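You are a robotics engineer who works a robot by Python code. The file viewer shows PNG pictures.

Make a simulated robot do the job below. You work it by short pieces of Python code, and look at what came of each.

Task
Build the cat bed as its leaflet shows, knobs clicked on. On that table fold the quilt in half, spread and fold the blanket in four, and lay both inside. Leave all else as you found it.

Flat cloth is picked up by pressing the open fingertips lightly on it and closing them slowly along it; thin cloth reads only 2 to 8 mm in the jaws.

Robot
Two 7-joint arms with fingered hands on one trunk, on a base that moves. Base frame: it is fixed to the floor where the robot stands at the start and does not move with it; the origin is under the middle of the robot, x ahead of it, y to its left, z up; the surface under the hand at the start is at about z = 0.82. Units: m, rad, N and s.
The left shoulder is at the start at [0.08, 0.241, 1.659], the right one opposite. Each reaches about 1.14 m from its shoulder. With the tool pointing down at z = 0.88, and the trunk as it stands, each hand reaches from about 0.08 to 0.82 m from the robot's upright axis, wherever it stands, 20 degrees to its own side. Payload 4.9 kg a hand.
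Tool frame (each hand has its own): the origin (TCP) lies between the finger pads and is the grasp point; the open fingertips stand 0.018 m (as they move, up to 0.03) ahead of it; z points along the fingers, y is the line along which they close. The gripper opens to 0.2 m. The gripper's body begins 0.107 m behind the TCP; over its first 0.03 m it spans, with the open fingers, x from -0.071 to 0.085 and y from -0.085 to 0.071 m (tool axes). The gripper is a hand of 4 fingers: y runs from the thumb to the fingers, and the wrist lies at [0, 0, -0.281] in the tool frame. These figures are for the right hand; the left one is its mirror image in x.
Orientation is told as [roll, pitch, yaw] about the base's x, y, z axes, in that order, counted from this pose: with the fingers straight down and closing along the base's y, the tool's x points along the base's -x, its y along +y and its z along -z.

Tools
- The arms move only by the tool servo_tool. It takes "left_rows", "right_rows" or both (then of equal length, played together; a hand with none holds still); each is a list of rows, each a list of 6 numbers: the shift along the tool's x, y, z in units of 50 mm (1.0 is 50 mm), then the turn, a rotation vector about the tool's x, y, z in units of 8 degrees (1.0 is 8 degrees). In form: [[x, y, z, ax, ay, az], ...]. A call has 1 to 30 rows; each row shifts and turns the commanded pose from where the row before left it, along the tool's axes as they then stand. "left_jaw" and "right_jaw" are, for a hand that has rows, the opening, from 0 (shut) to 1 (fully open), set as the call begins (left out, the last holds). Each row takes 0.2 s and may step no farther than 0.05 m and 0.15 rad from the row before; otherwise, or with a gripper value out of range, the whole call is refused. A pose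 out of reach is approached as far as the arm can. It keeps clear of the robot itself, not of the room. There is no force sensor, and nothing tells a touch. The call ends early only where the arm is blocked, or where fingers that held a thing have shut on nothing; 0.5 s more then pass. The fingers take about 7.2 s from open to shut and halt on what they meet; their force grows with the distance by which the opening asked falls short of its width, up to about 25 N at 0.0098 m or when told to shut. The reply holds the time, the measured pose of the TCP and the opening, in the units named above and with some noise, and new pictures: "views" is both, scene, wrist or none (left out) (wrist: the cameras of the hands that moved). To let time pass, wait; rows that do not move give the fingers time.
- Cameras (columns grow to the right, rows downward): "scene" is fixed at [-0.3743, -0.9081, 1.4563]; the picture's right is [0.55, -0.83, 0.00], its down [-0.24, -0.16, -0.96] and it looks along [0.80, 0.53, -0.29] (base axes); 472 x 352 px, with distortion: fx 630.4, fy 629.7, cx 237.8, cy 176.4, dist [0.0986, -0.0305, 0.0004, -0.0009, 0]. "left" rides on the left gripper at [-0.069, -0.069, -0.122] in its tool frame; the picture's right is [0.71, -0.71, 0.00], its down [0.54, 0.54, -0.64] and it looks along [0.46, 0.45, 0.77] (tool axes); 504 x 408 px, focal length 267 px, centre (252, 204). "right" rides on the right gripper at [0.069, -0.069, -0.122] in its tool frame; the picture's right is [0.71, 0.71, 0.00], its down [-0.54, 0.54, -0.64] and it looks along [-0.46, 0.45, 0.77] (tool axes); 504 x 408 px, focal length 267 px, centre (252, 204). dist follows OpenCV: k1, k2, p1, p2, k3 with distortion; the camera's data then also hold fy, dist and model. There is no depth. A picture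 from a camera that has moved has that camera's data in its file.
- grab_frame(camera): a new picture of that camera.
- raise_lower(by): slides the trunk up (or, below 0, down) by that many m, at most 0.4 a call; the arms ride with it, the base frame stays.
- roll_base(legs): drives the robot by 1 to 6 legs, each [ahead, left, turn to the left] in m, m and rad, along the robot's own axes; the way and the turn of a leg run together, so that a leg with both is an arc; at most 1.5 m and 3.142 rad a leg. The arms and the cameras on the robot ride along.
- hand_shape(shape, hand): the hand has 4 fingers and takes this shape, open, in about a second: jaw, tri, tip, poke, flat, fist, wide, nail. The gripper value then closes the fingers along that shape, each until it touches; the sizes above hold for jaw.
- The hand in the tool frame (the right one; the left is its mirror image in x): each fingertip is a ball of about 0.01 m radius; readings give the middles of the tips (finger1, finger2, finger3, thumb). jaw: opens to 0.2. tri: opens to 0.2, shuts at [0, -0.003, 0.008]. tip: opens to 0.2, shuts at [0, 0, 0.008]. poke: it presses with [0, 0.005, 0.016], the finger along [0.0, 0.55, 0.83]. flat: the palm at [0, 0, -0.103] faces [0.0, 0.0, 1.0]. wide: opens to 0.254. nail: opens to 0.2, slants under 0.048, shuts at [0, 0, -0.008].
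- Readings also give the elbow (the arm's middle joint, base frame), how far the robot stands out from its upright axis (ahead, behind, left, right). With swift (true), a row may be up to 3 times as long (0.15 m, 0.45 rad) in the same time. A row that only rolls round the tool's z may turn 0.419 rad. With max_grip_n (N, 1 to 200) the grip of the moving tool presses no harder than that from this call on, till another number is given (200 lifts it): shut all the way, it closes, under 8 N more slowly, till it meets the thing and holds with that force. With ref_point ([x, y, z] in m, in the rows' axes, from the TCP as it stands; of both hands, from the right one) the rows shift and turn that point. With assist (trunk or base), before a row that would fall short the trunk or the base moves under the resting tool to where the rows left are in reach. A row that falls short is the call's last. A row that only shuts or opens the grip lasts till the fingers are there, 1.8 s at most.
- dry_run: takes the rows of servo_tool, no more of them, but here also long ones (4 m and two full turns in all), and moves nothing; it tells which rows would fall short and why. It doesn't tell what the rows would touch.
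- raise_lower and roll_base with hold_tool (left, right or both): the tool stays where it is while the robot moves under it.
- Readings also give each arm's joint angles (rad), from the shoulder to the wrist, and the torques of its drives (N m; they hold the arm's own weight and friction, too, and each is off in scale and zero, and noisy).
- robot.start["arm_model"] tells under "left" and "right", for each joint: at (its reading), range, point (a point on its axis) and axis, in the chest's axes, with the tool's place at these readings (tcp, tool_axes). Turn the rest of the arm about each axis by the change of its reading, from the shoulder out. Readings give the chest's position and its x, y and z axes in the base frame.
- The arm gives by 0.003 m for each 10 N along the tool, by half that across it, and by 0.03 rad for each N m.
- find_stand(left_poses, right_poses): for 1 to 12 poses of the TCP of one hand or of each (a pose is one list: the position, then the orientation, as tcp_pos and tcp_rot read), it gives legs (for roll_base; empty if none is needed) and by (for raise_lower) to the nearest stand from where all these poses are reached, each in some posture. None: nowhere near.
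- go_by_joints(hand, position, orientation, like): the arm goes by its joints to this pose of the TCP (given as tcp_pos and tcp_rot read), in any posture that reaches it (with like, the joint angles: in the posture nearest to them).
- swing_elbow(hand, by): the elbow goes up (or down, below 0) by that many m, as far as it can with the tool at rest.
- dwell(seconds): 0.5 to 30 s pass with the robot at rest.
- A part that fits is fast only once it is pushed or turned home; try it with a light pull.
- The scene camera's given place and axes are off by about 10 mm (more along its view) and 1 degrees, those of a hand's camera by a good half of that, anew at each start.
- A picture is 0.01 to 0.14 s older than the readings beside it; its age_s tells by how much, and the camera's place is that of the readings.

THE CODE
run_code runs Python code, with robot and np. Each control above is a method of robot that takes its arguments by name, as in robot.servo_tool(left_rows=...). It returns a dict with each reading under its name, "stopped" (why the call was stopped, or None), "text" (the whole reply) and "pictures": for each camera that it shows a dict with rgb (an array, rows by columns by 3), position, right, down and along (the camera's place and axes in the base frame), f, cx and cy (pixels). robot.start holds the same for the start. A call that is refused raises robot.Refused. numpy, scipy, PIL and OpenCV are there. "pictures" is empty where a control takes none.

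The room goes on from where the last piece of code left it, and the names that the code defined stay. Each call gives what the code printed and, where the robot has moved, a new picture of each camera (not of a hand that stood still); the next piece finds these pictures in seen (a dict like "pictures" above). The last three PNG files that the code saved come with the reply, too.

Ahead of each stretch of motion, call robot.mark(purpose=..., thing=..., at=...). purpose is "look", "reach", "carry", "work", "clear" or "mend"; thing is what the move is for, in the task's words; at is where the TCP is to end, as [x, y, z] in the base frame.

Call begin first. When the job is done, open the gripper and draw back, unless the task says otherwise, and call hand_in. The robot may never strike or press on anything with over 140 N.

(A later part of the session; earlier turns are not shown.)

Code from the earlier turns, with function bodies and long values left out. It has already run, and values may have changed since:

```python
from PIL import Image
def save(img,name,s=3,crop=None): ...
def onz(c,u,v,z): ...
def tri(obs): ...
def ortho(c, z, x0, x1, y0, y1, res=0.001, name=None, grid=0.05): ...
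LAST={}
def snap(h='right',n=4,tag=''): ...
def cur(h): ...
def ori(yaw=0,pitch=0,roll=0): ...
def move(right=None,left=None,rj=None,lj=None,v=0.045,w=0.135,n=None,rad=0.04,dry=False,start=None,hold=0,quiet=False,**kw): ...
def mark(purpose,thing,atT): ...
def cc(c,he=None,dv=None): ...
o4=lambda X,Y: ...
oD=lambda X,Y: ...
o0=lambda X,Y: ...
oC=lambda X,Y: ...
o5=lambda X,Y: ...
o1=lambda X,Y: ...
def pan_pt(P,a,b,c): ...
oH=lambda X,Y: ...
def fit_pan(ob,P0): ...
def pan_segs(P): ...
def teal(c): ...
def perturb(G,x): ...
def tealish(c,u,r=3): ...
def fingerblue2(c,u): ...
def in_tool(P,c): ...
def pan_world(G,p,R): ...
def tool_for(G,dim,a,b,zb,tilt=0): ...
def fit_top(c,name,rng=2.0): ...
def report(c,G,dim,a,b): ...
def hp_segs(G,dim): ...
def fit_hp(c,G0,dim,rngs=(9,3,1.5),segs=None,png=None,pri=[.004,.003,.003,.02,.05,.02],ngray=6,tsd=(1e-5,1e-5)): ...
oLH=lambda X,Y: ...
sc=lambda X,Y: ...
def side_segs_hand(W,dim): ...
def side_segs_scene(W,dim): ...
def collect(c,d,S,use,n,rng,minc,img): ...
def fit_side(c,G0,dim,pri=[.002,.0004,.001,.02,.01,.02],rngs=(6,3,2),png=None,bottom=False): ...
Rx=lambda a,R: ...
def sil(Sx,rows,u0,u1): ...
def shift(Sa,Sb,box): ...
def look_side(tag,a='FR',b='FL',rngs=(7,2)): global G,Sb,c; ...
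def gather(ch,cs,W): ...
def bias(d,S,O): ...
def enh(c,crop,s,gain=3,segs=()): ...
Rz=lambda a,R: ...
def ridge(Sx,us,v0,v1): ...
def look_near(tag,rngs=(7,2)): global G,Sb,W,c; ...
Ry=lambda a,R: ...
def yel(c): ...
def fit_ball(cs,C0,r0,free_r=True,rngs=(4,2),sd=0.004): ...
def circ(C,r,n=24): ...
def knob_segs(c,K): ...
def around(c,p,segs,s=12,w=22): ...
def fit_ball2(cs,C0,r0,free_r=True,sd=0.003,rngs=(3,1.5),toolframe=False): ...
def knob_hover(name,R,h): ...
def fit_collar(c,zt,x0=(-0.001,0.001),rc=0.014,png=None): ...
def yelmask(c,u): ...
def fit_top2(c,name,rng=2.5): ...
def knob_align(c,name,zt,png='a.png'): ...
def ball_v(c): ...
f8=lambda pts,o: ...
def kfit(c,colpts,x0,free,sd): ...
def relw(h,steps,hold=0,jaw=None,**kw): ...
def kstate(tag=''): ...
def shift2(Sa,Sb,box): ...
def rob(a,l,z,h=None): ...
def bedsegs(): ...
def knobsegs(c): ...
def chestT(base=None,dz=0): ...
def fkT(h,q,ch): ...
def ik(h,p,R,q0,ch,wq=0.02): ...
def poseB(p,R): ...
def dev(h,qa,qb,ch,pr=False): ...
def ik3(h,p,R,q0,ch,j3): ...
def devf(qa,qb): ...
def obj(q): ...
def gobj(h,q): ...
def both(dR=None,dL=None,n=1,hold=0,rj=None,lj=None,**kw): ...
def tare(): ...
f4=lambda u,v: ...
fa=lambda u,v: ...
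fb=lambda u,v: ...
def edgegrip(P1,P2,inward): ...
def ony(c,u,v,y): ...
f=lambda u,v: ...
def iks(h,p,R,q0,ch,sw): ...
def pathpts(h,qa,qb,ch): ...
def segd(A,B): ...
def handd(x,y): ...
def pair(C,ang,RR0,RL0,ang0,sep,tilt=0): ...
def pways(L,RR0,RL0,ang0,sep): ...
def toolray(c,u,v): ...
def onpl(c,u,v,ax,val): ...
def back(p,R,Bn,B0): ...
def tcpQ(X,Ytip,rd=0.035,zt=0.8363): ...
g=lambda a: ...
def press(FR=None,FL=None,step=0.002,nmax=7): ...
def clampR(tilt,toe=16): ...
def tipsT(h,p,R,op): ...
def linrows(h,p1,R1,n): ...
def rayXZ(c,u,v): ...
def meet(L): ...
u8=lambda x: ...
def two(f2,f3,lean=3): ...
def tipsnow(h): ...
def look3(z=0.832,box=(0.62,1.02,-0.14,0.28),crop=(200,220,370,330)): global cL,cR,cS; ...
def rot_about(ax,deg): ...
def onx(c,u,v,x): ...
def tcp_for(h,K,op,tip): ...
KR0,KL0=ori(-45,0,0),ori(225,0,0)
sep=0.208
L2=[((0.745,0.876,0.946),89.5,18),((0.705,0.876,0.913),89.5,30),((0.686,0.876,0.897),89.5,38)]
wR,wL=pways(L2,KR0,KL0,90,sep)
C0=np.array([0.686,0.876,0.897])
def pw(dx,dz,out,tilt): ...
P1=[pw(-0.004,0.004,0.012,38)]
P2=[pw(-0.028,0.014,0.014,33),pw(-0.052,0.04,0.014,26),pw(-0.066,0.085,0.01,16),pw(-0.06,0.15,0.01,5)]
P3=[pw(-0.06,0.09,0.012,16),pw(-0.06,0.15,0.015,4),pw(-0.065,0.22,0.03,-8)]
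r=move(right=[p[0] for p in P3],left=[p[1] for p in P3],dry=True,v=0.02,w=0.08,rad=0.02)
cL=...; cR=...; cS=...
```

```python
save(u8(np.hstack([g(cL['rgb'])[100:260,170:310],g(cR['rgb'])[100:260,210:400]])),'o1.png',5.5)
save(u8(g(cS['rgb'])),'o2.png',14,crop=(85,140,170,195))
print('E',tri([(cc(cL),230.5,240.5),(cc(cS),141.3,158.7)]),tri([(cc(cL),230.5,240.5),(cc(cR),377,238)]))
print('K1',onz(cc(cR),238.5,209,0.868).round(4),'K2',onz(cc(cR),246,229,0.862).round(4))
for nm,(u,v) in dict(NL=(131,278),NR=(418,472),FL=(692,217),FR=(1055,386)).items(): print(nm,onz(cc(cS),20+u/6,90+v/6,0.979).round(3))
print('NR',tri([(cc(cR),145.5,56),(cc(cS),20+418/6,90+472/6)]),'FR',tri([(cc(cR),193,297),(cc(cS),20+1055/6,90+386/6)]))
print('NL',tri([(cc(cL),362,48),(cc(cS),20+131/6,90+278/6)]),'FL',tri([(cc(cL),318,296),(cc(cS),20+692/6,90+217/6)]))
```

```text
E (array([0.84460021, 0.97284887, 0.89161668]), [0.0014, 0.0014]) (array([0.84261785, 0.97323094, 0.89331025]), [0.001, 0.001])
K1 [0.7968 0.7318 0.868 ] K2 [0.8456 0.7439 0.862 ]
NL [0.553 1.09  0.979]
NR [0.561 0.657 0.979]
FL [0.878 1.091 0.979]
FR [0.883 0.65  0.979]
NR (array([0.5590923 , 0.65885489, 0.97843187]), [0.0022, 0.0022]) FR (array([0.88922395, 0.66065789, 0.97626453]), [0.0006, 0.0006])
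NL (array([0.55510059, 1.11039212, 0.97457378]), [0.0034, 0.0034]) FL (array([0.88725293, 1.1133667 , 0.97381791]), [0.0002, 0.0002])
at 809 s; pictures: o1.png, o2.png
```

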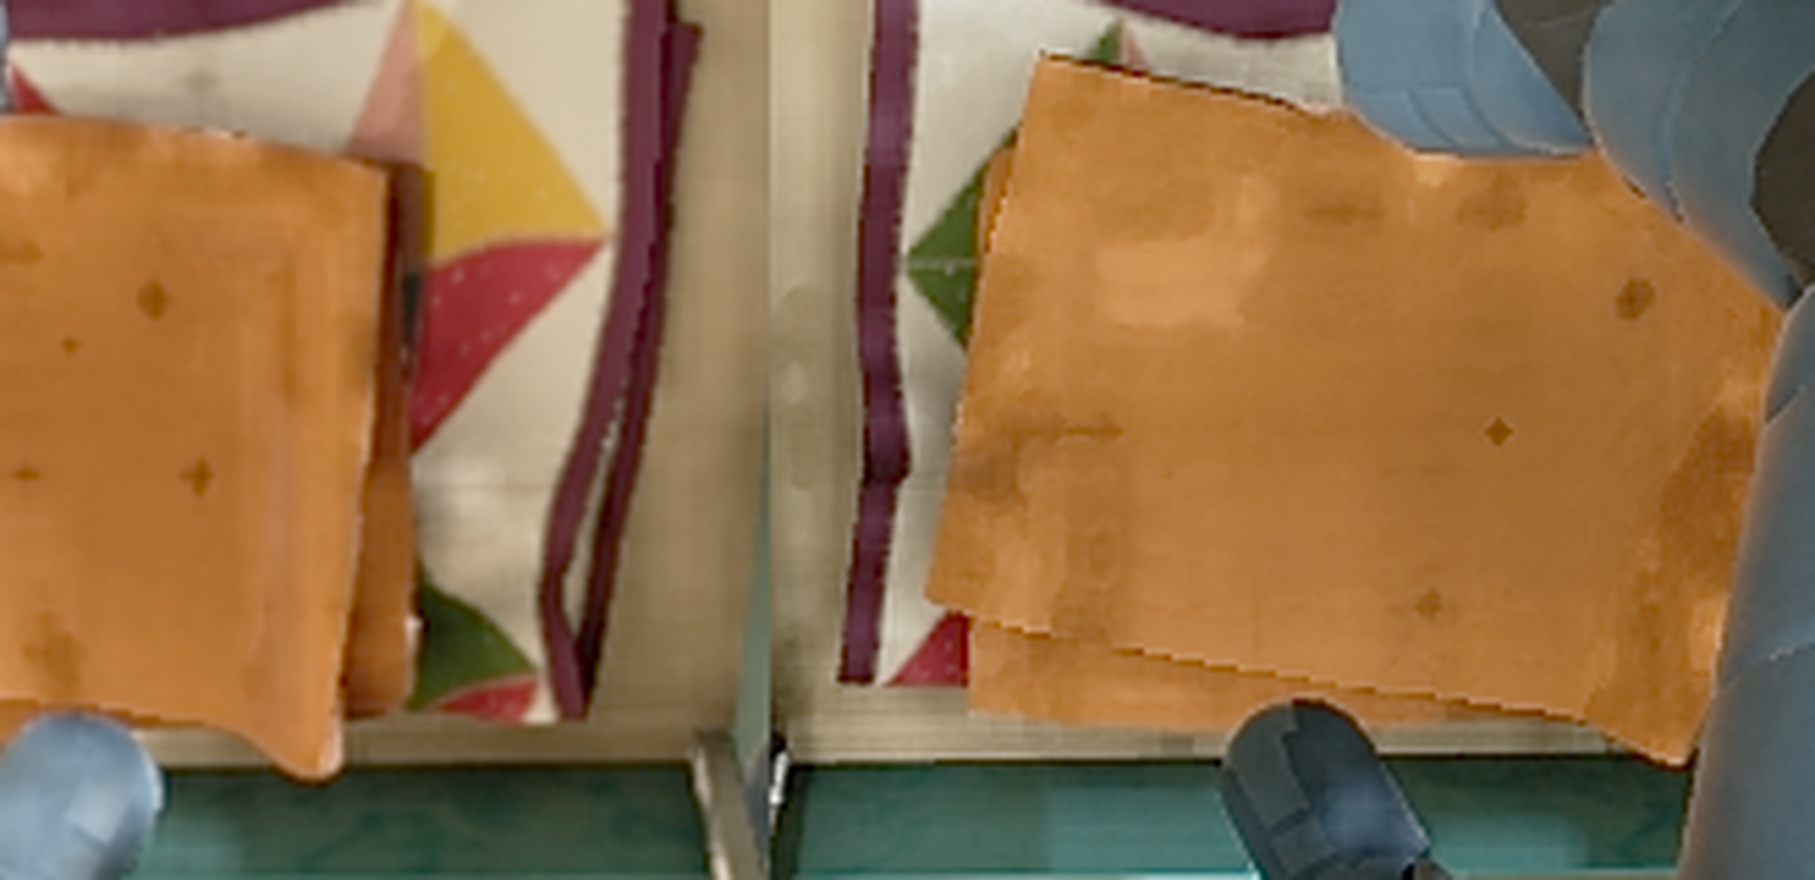

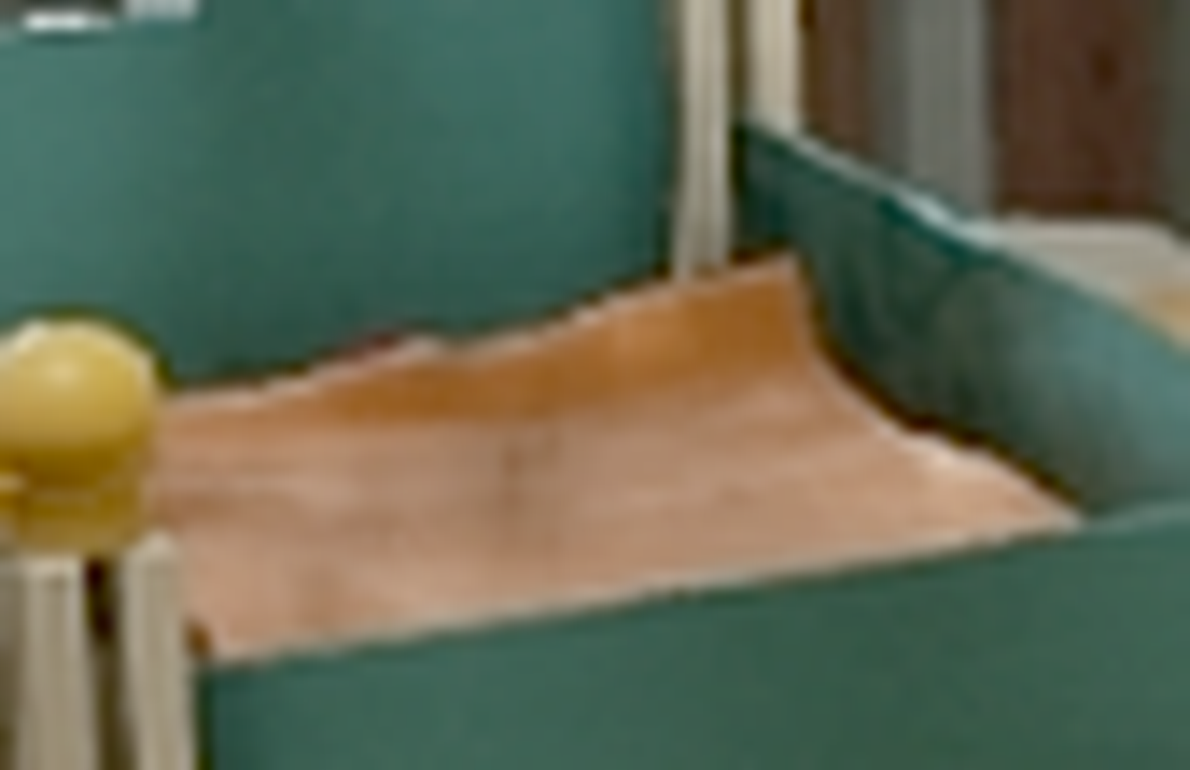

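```python
pR,Rr=cur('right');pL,Rl=cur('left')
WR=[(np.array([0.53,0.70,1.16]),ori(-45,0,0))];WL=[(np.array([0.53,1.06,1.16]),ori(225,0,0))]
r=move(right=WR,left=WL,dry=True)
if 'every row' in r['text']:
    mark('clear','cat bed',WR[0][0])
    move(right=WR,left=WL,rj=0.2,lj=0.2,n=14)
cS=snap('scene',8);cR=snap('right',4);cL=snap('left',4)
s0=robot.start['pictures']['scene']['rgb']
save(u8(np.hstack([g(s0),g(cS['rgb'])])),'o1.png',2)
save(u8(np.hstack([g(cL['rgb']),g(cR['rgb'])])),'o2.png',1.8)
```

```text
4 rows: left hand would fall short: row 4 (row 4: joint 4 at its end (1 is at the shoulder); short by 0.006 m and 0.017 rad; the last pose is in reach with the trunk moved by 0.05 m; with assist the robot looks for a place from which the rows are in reach)
right hand would fall short: row 4 (row 4: joint 4 at its end (1 is at the shoulder); short by 0.01 m and 0.017 rad; the last pose is in reach with the trunk moved by 0.05 m; with assist the robot looks for a place from which the rows are in reach)
left fingertips at the last pose, as now bent (base frame): [[0.842, 0.738, 1.152], [0.932, 0.699, 1.152], [0.972, 0.79, 1.152], [0.881, 0.829, 1.151]]
right fingertips at the last pose, as now bent (base frame): [[0.737, 0.5, 1.152], [0.827, 0.46, 1.152], [0.789, 0.37, 1.152], [0.699, 0.409, 1.153]]
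at 809 s; pictures: scene, o1.png, o2.png
```

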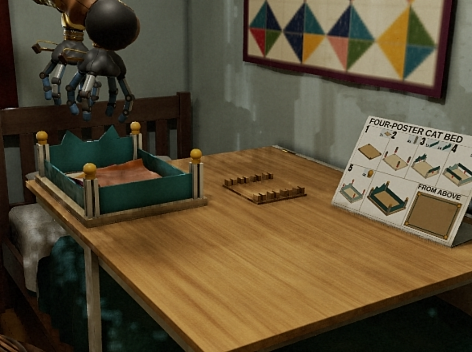

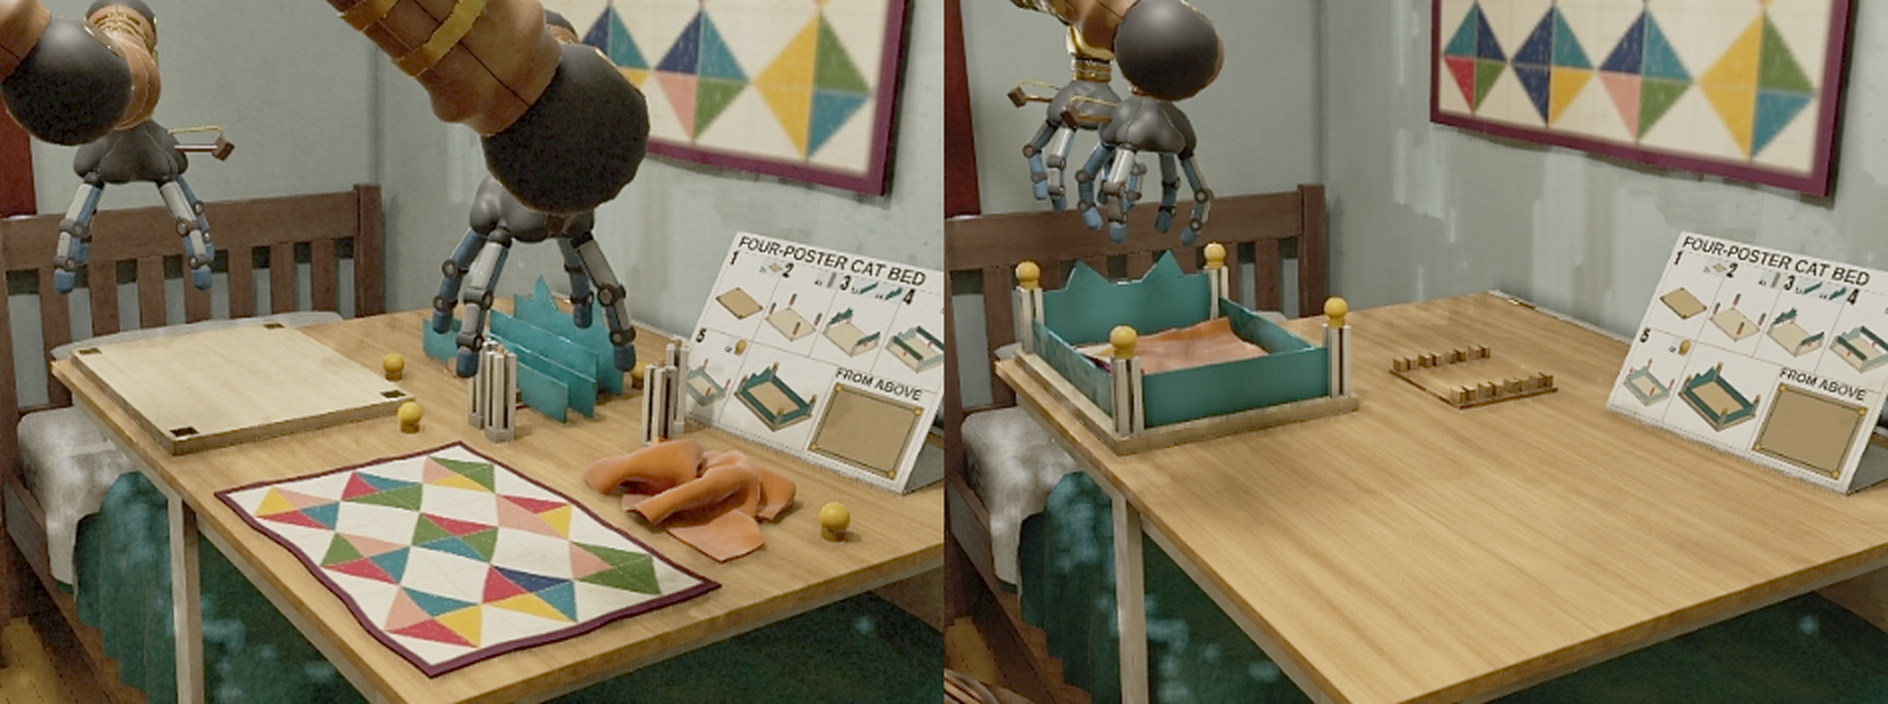

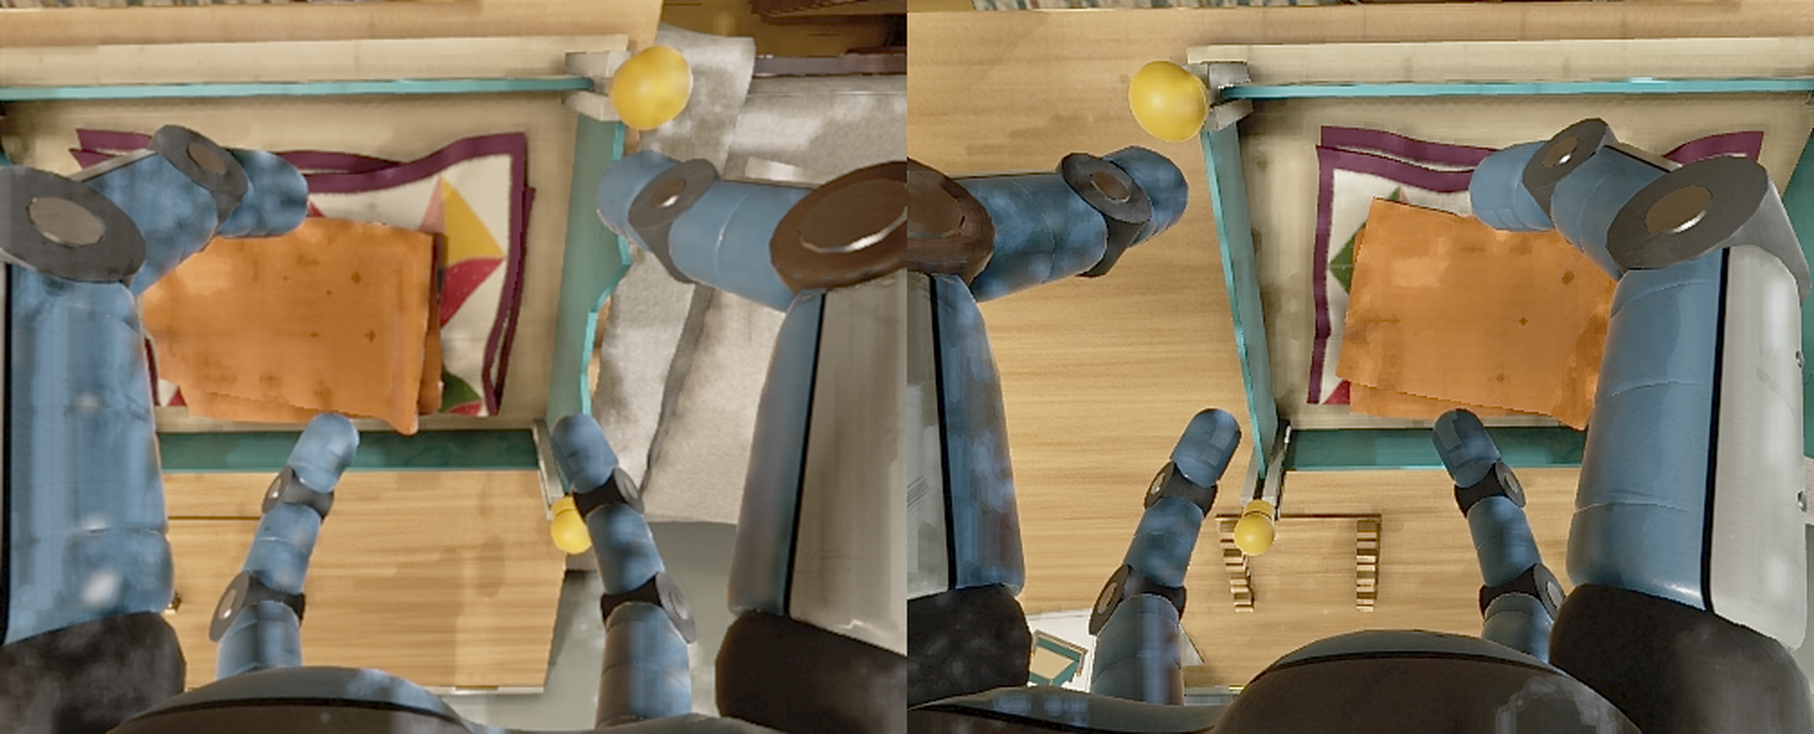

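```python
WR=[(np.array([0.58,0.68,1.17]),ori(-45,0,0))];WL=[(np.array([0.58,1.08,1.17]),ori(225,0,0))]
r=move(right=WR,left=WL,dry=True)
if 'every row' in r['text']:
    mark('clear','cat bed',WR[0][0])
    move(right=WR,left=WL,rj=0.2,lj=0.2,n=14)
cS=snap('scene',8);cR=snap('right',4);cL=snap('left',4)
save(u8(g(cS['rgb'])),'o1.png',5,crop=(0,20,240,240))
save(u8(np.hstack([g(cL['rgb']),g(cR['rgb'])])),'o2.png',1.8)
```

```text
4 rows: every row is in reach
left fingertips at the last pose, as now bent (base frame): [[0.895, 0.737, 1.162], [0.986, 0.697, 1.162], [1.026, 0.788, 1.162], [0.935, 0.828, 1.161]]
right fingertips at the last pose, as now bent (base frame): [[0.775, 0.461, 1.162], [0.865, 0.422, 1.161], [0.827, 0.331, 1.162], [0.737, 0.371, 1.162]]
right T [0.5802 0.6809 1.1703] rpy [ -0.4    0.17 -45.08] w 0.1997 q [1.204, 1.145, -1.955, 2.506, 1.023, -1.707, 0.567] elb [0.45 0.29 1.41]
   rows 14 err mm [0.2 0.9 0.3] deg [-0.16  0.41 -0.08] t 811.9
left T [0.5803 1.0794 1.1699] rpy [   0.05   -0.17 -135.1 ] w 0.1985 q [1.04, 1.386, -2.032, 2.501, 1.087, -1.454, 0.745] elb [0.52 1.49 1.51]
   rows 14 err mm [ 0.3 -0.6 -0.1] deg [-0.15  0.09 -0.1 ] t 811.9
at 812 s; pictures: scene, right, left, o1.png, o2.png
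```

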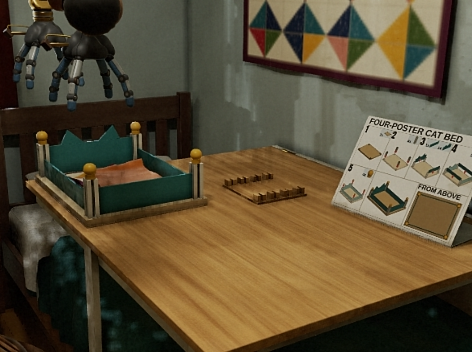

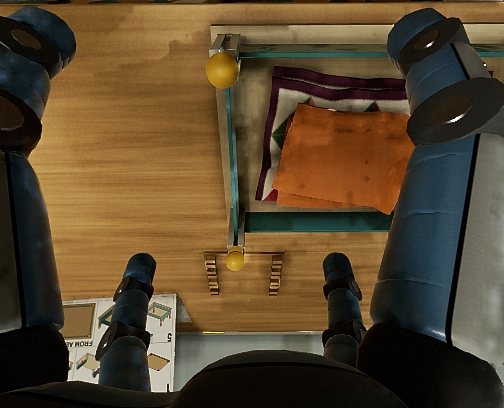

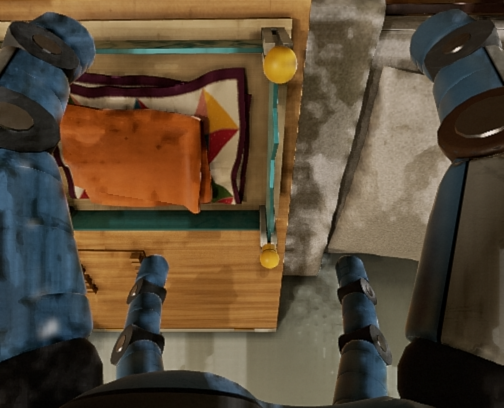

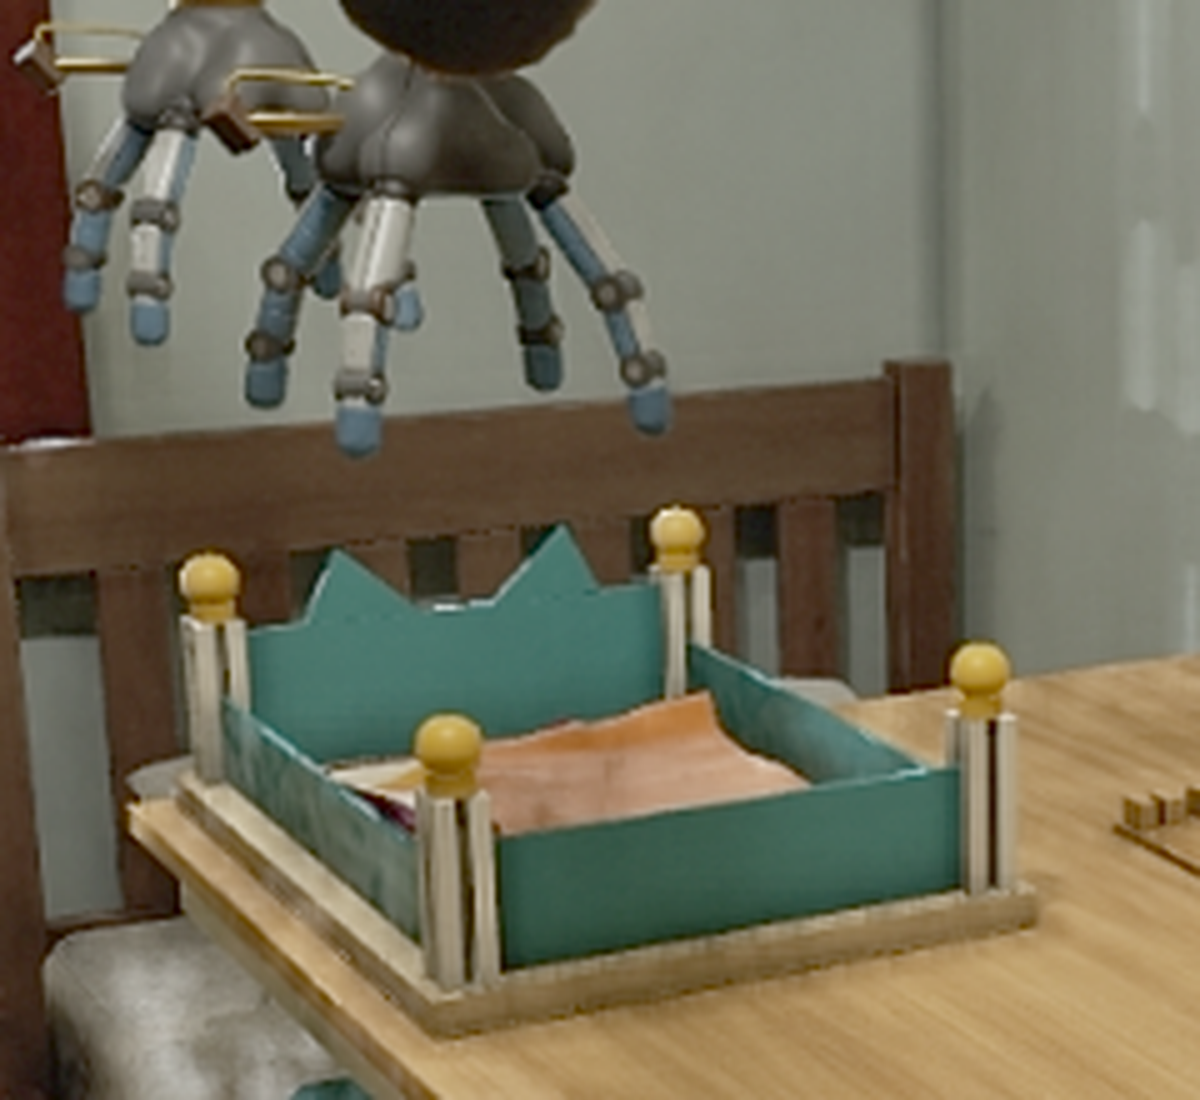

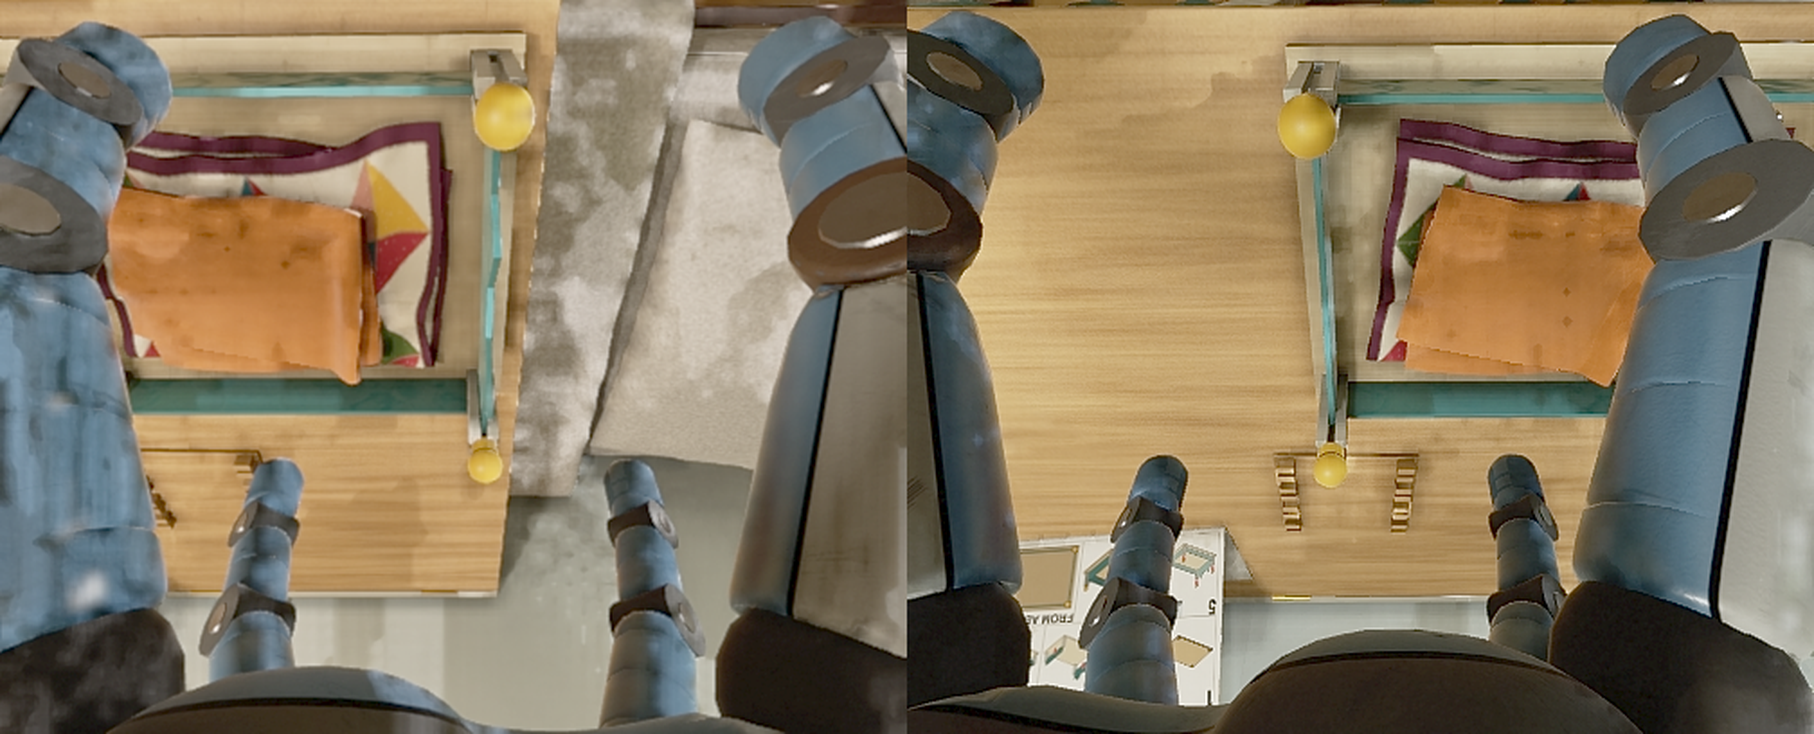

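Request:
hand_in()

```text
Handed in.
```

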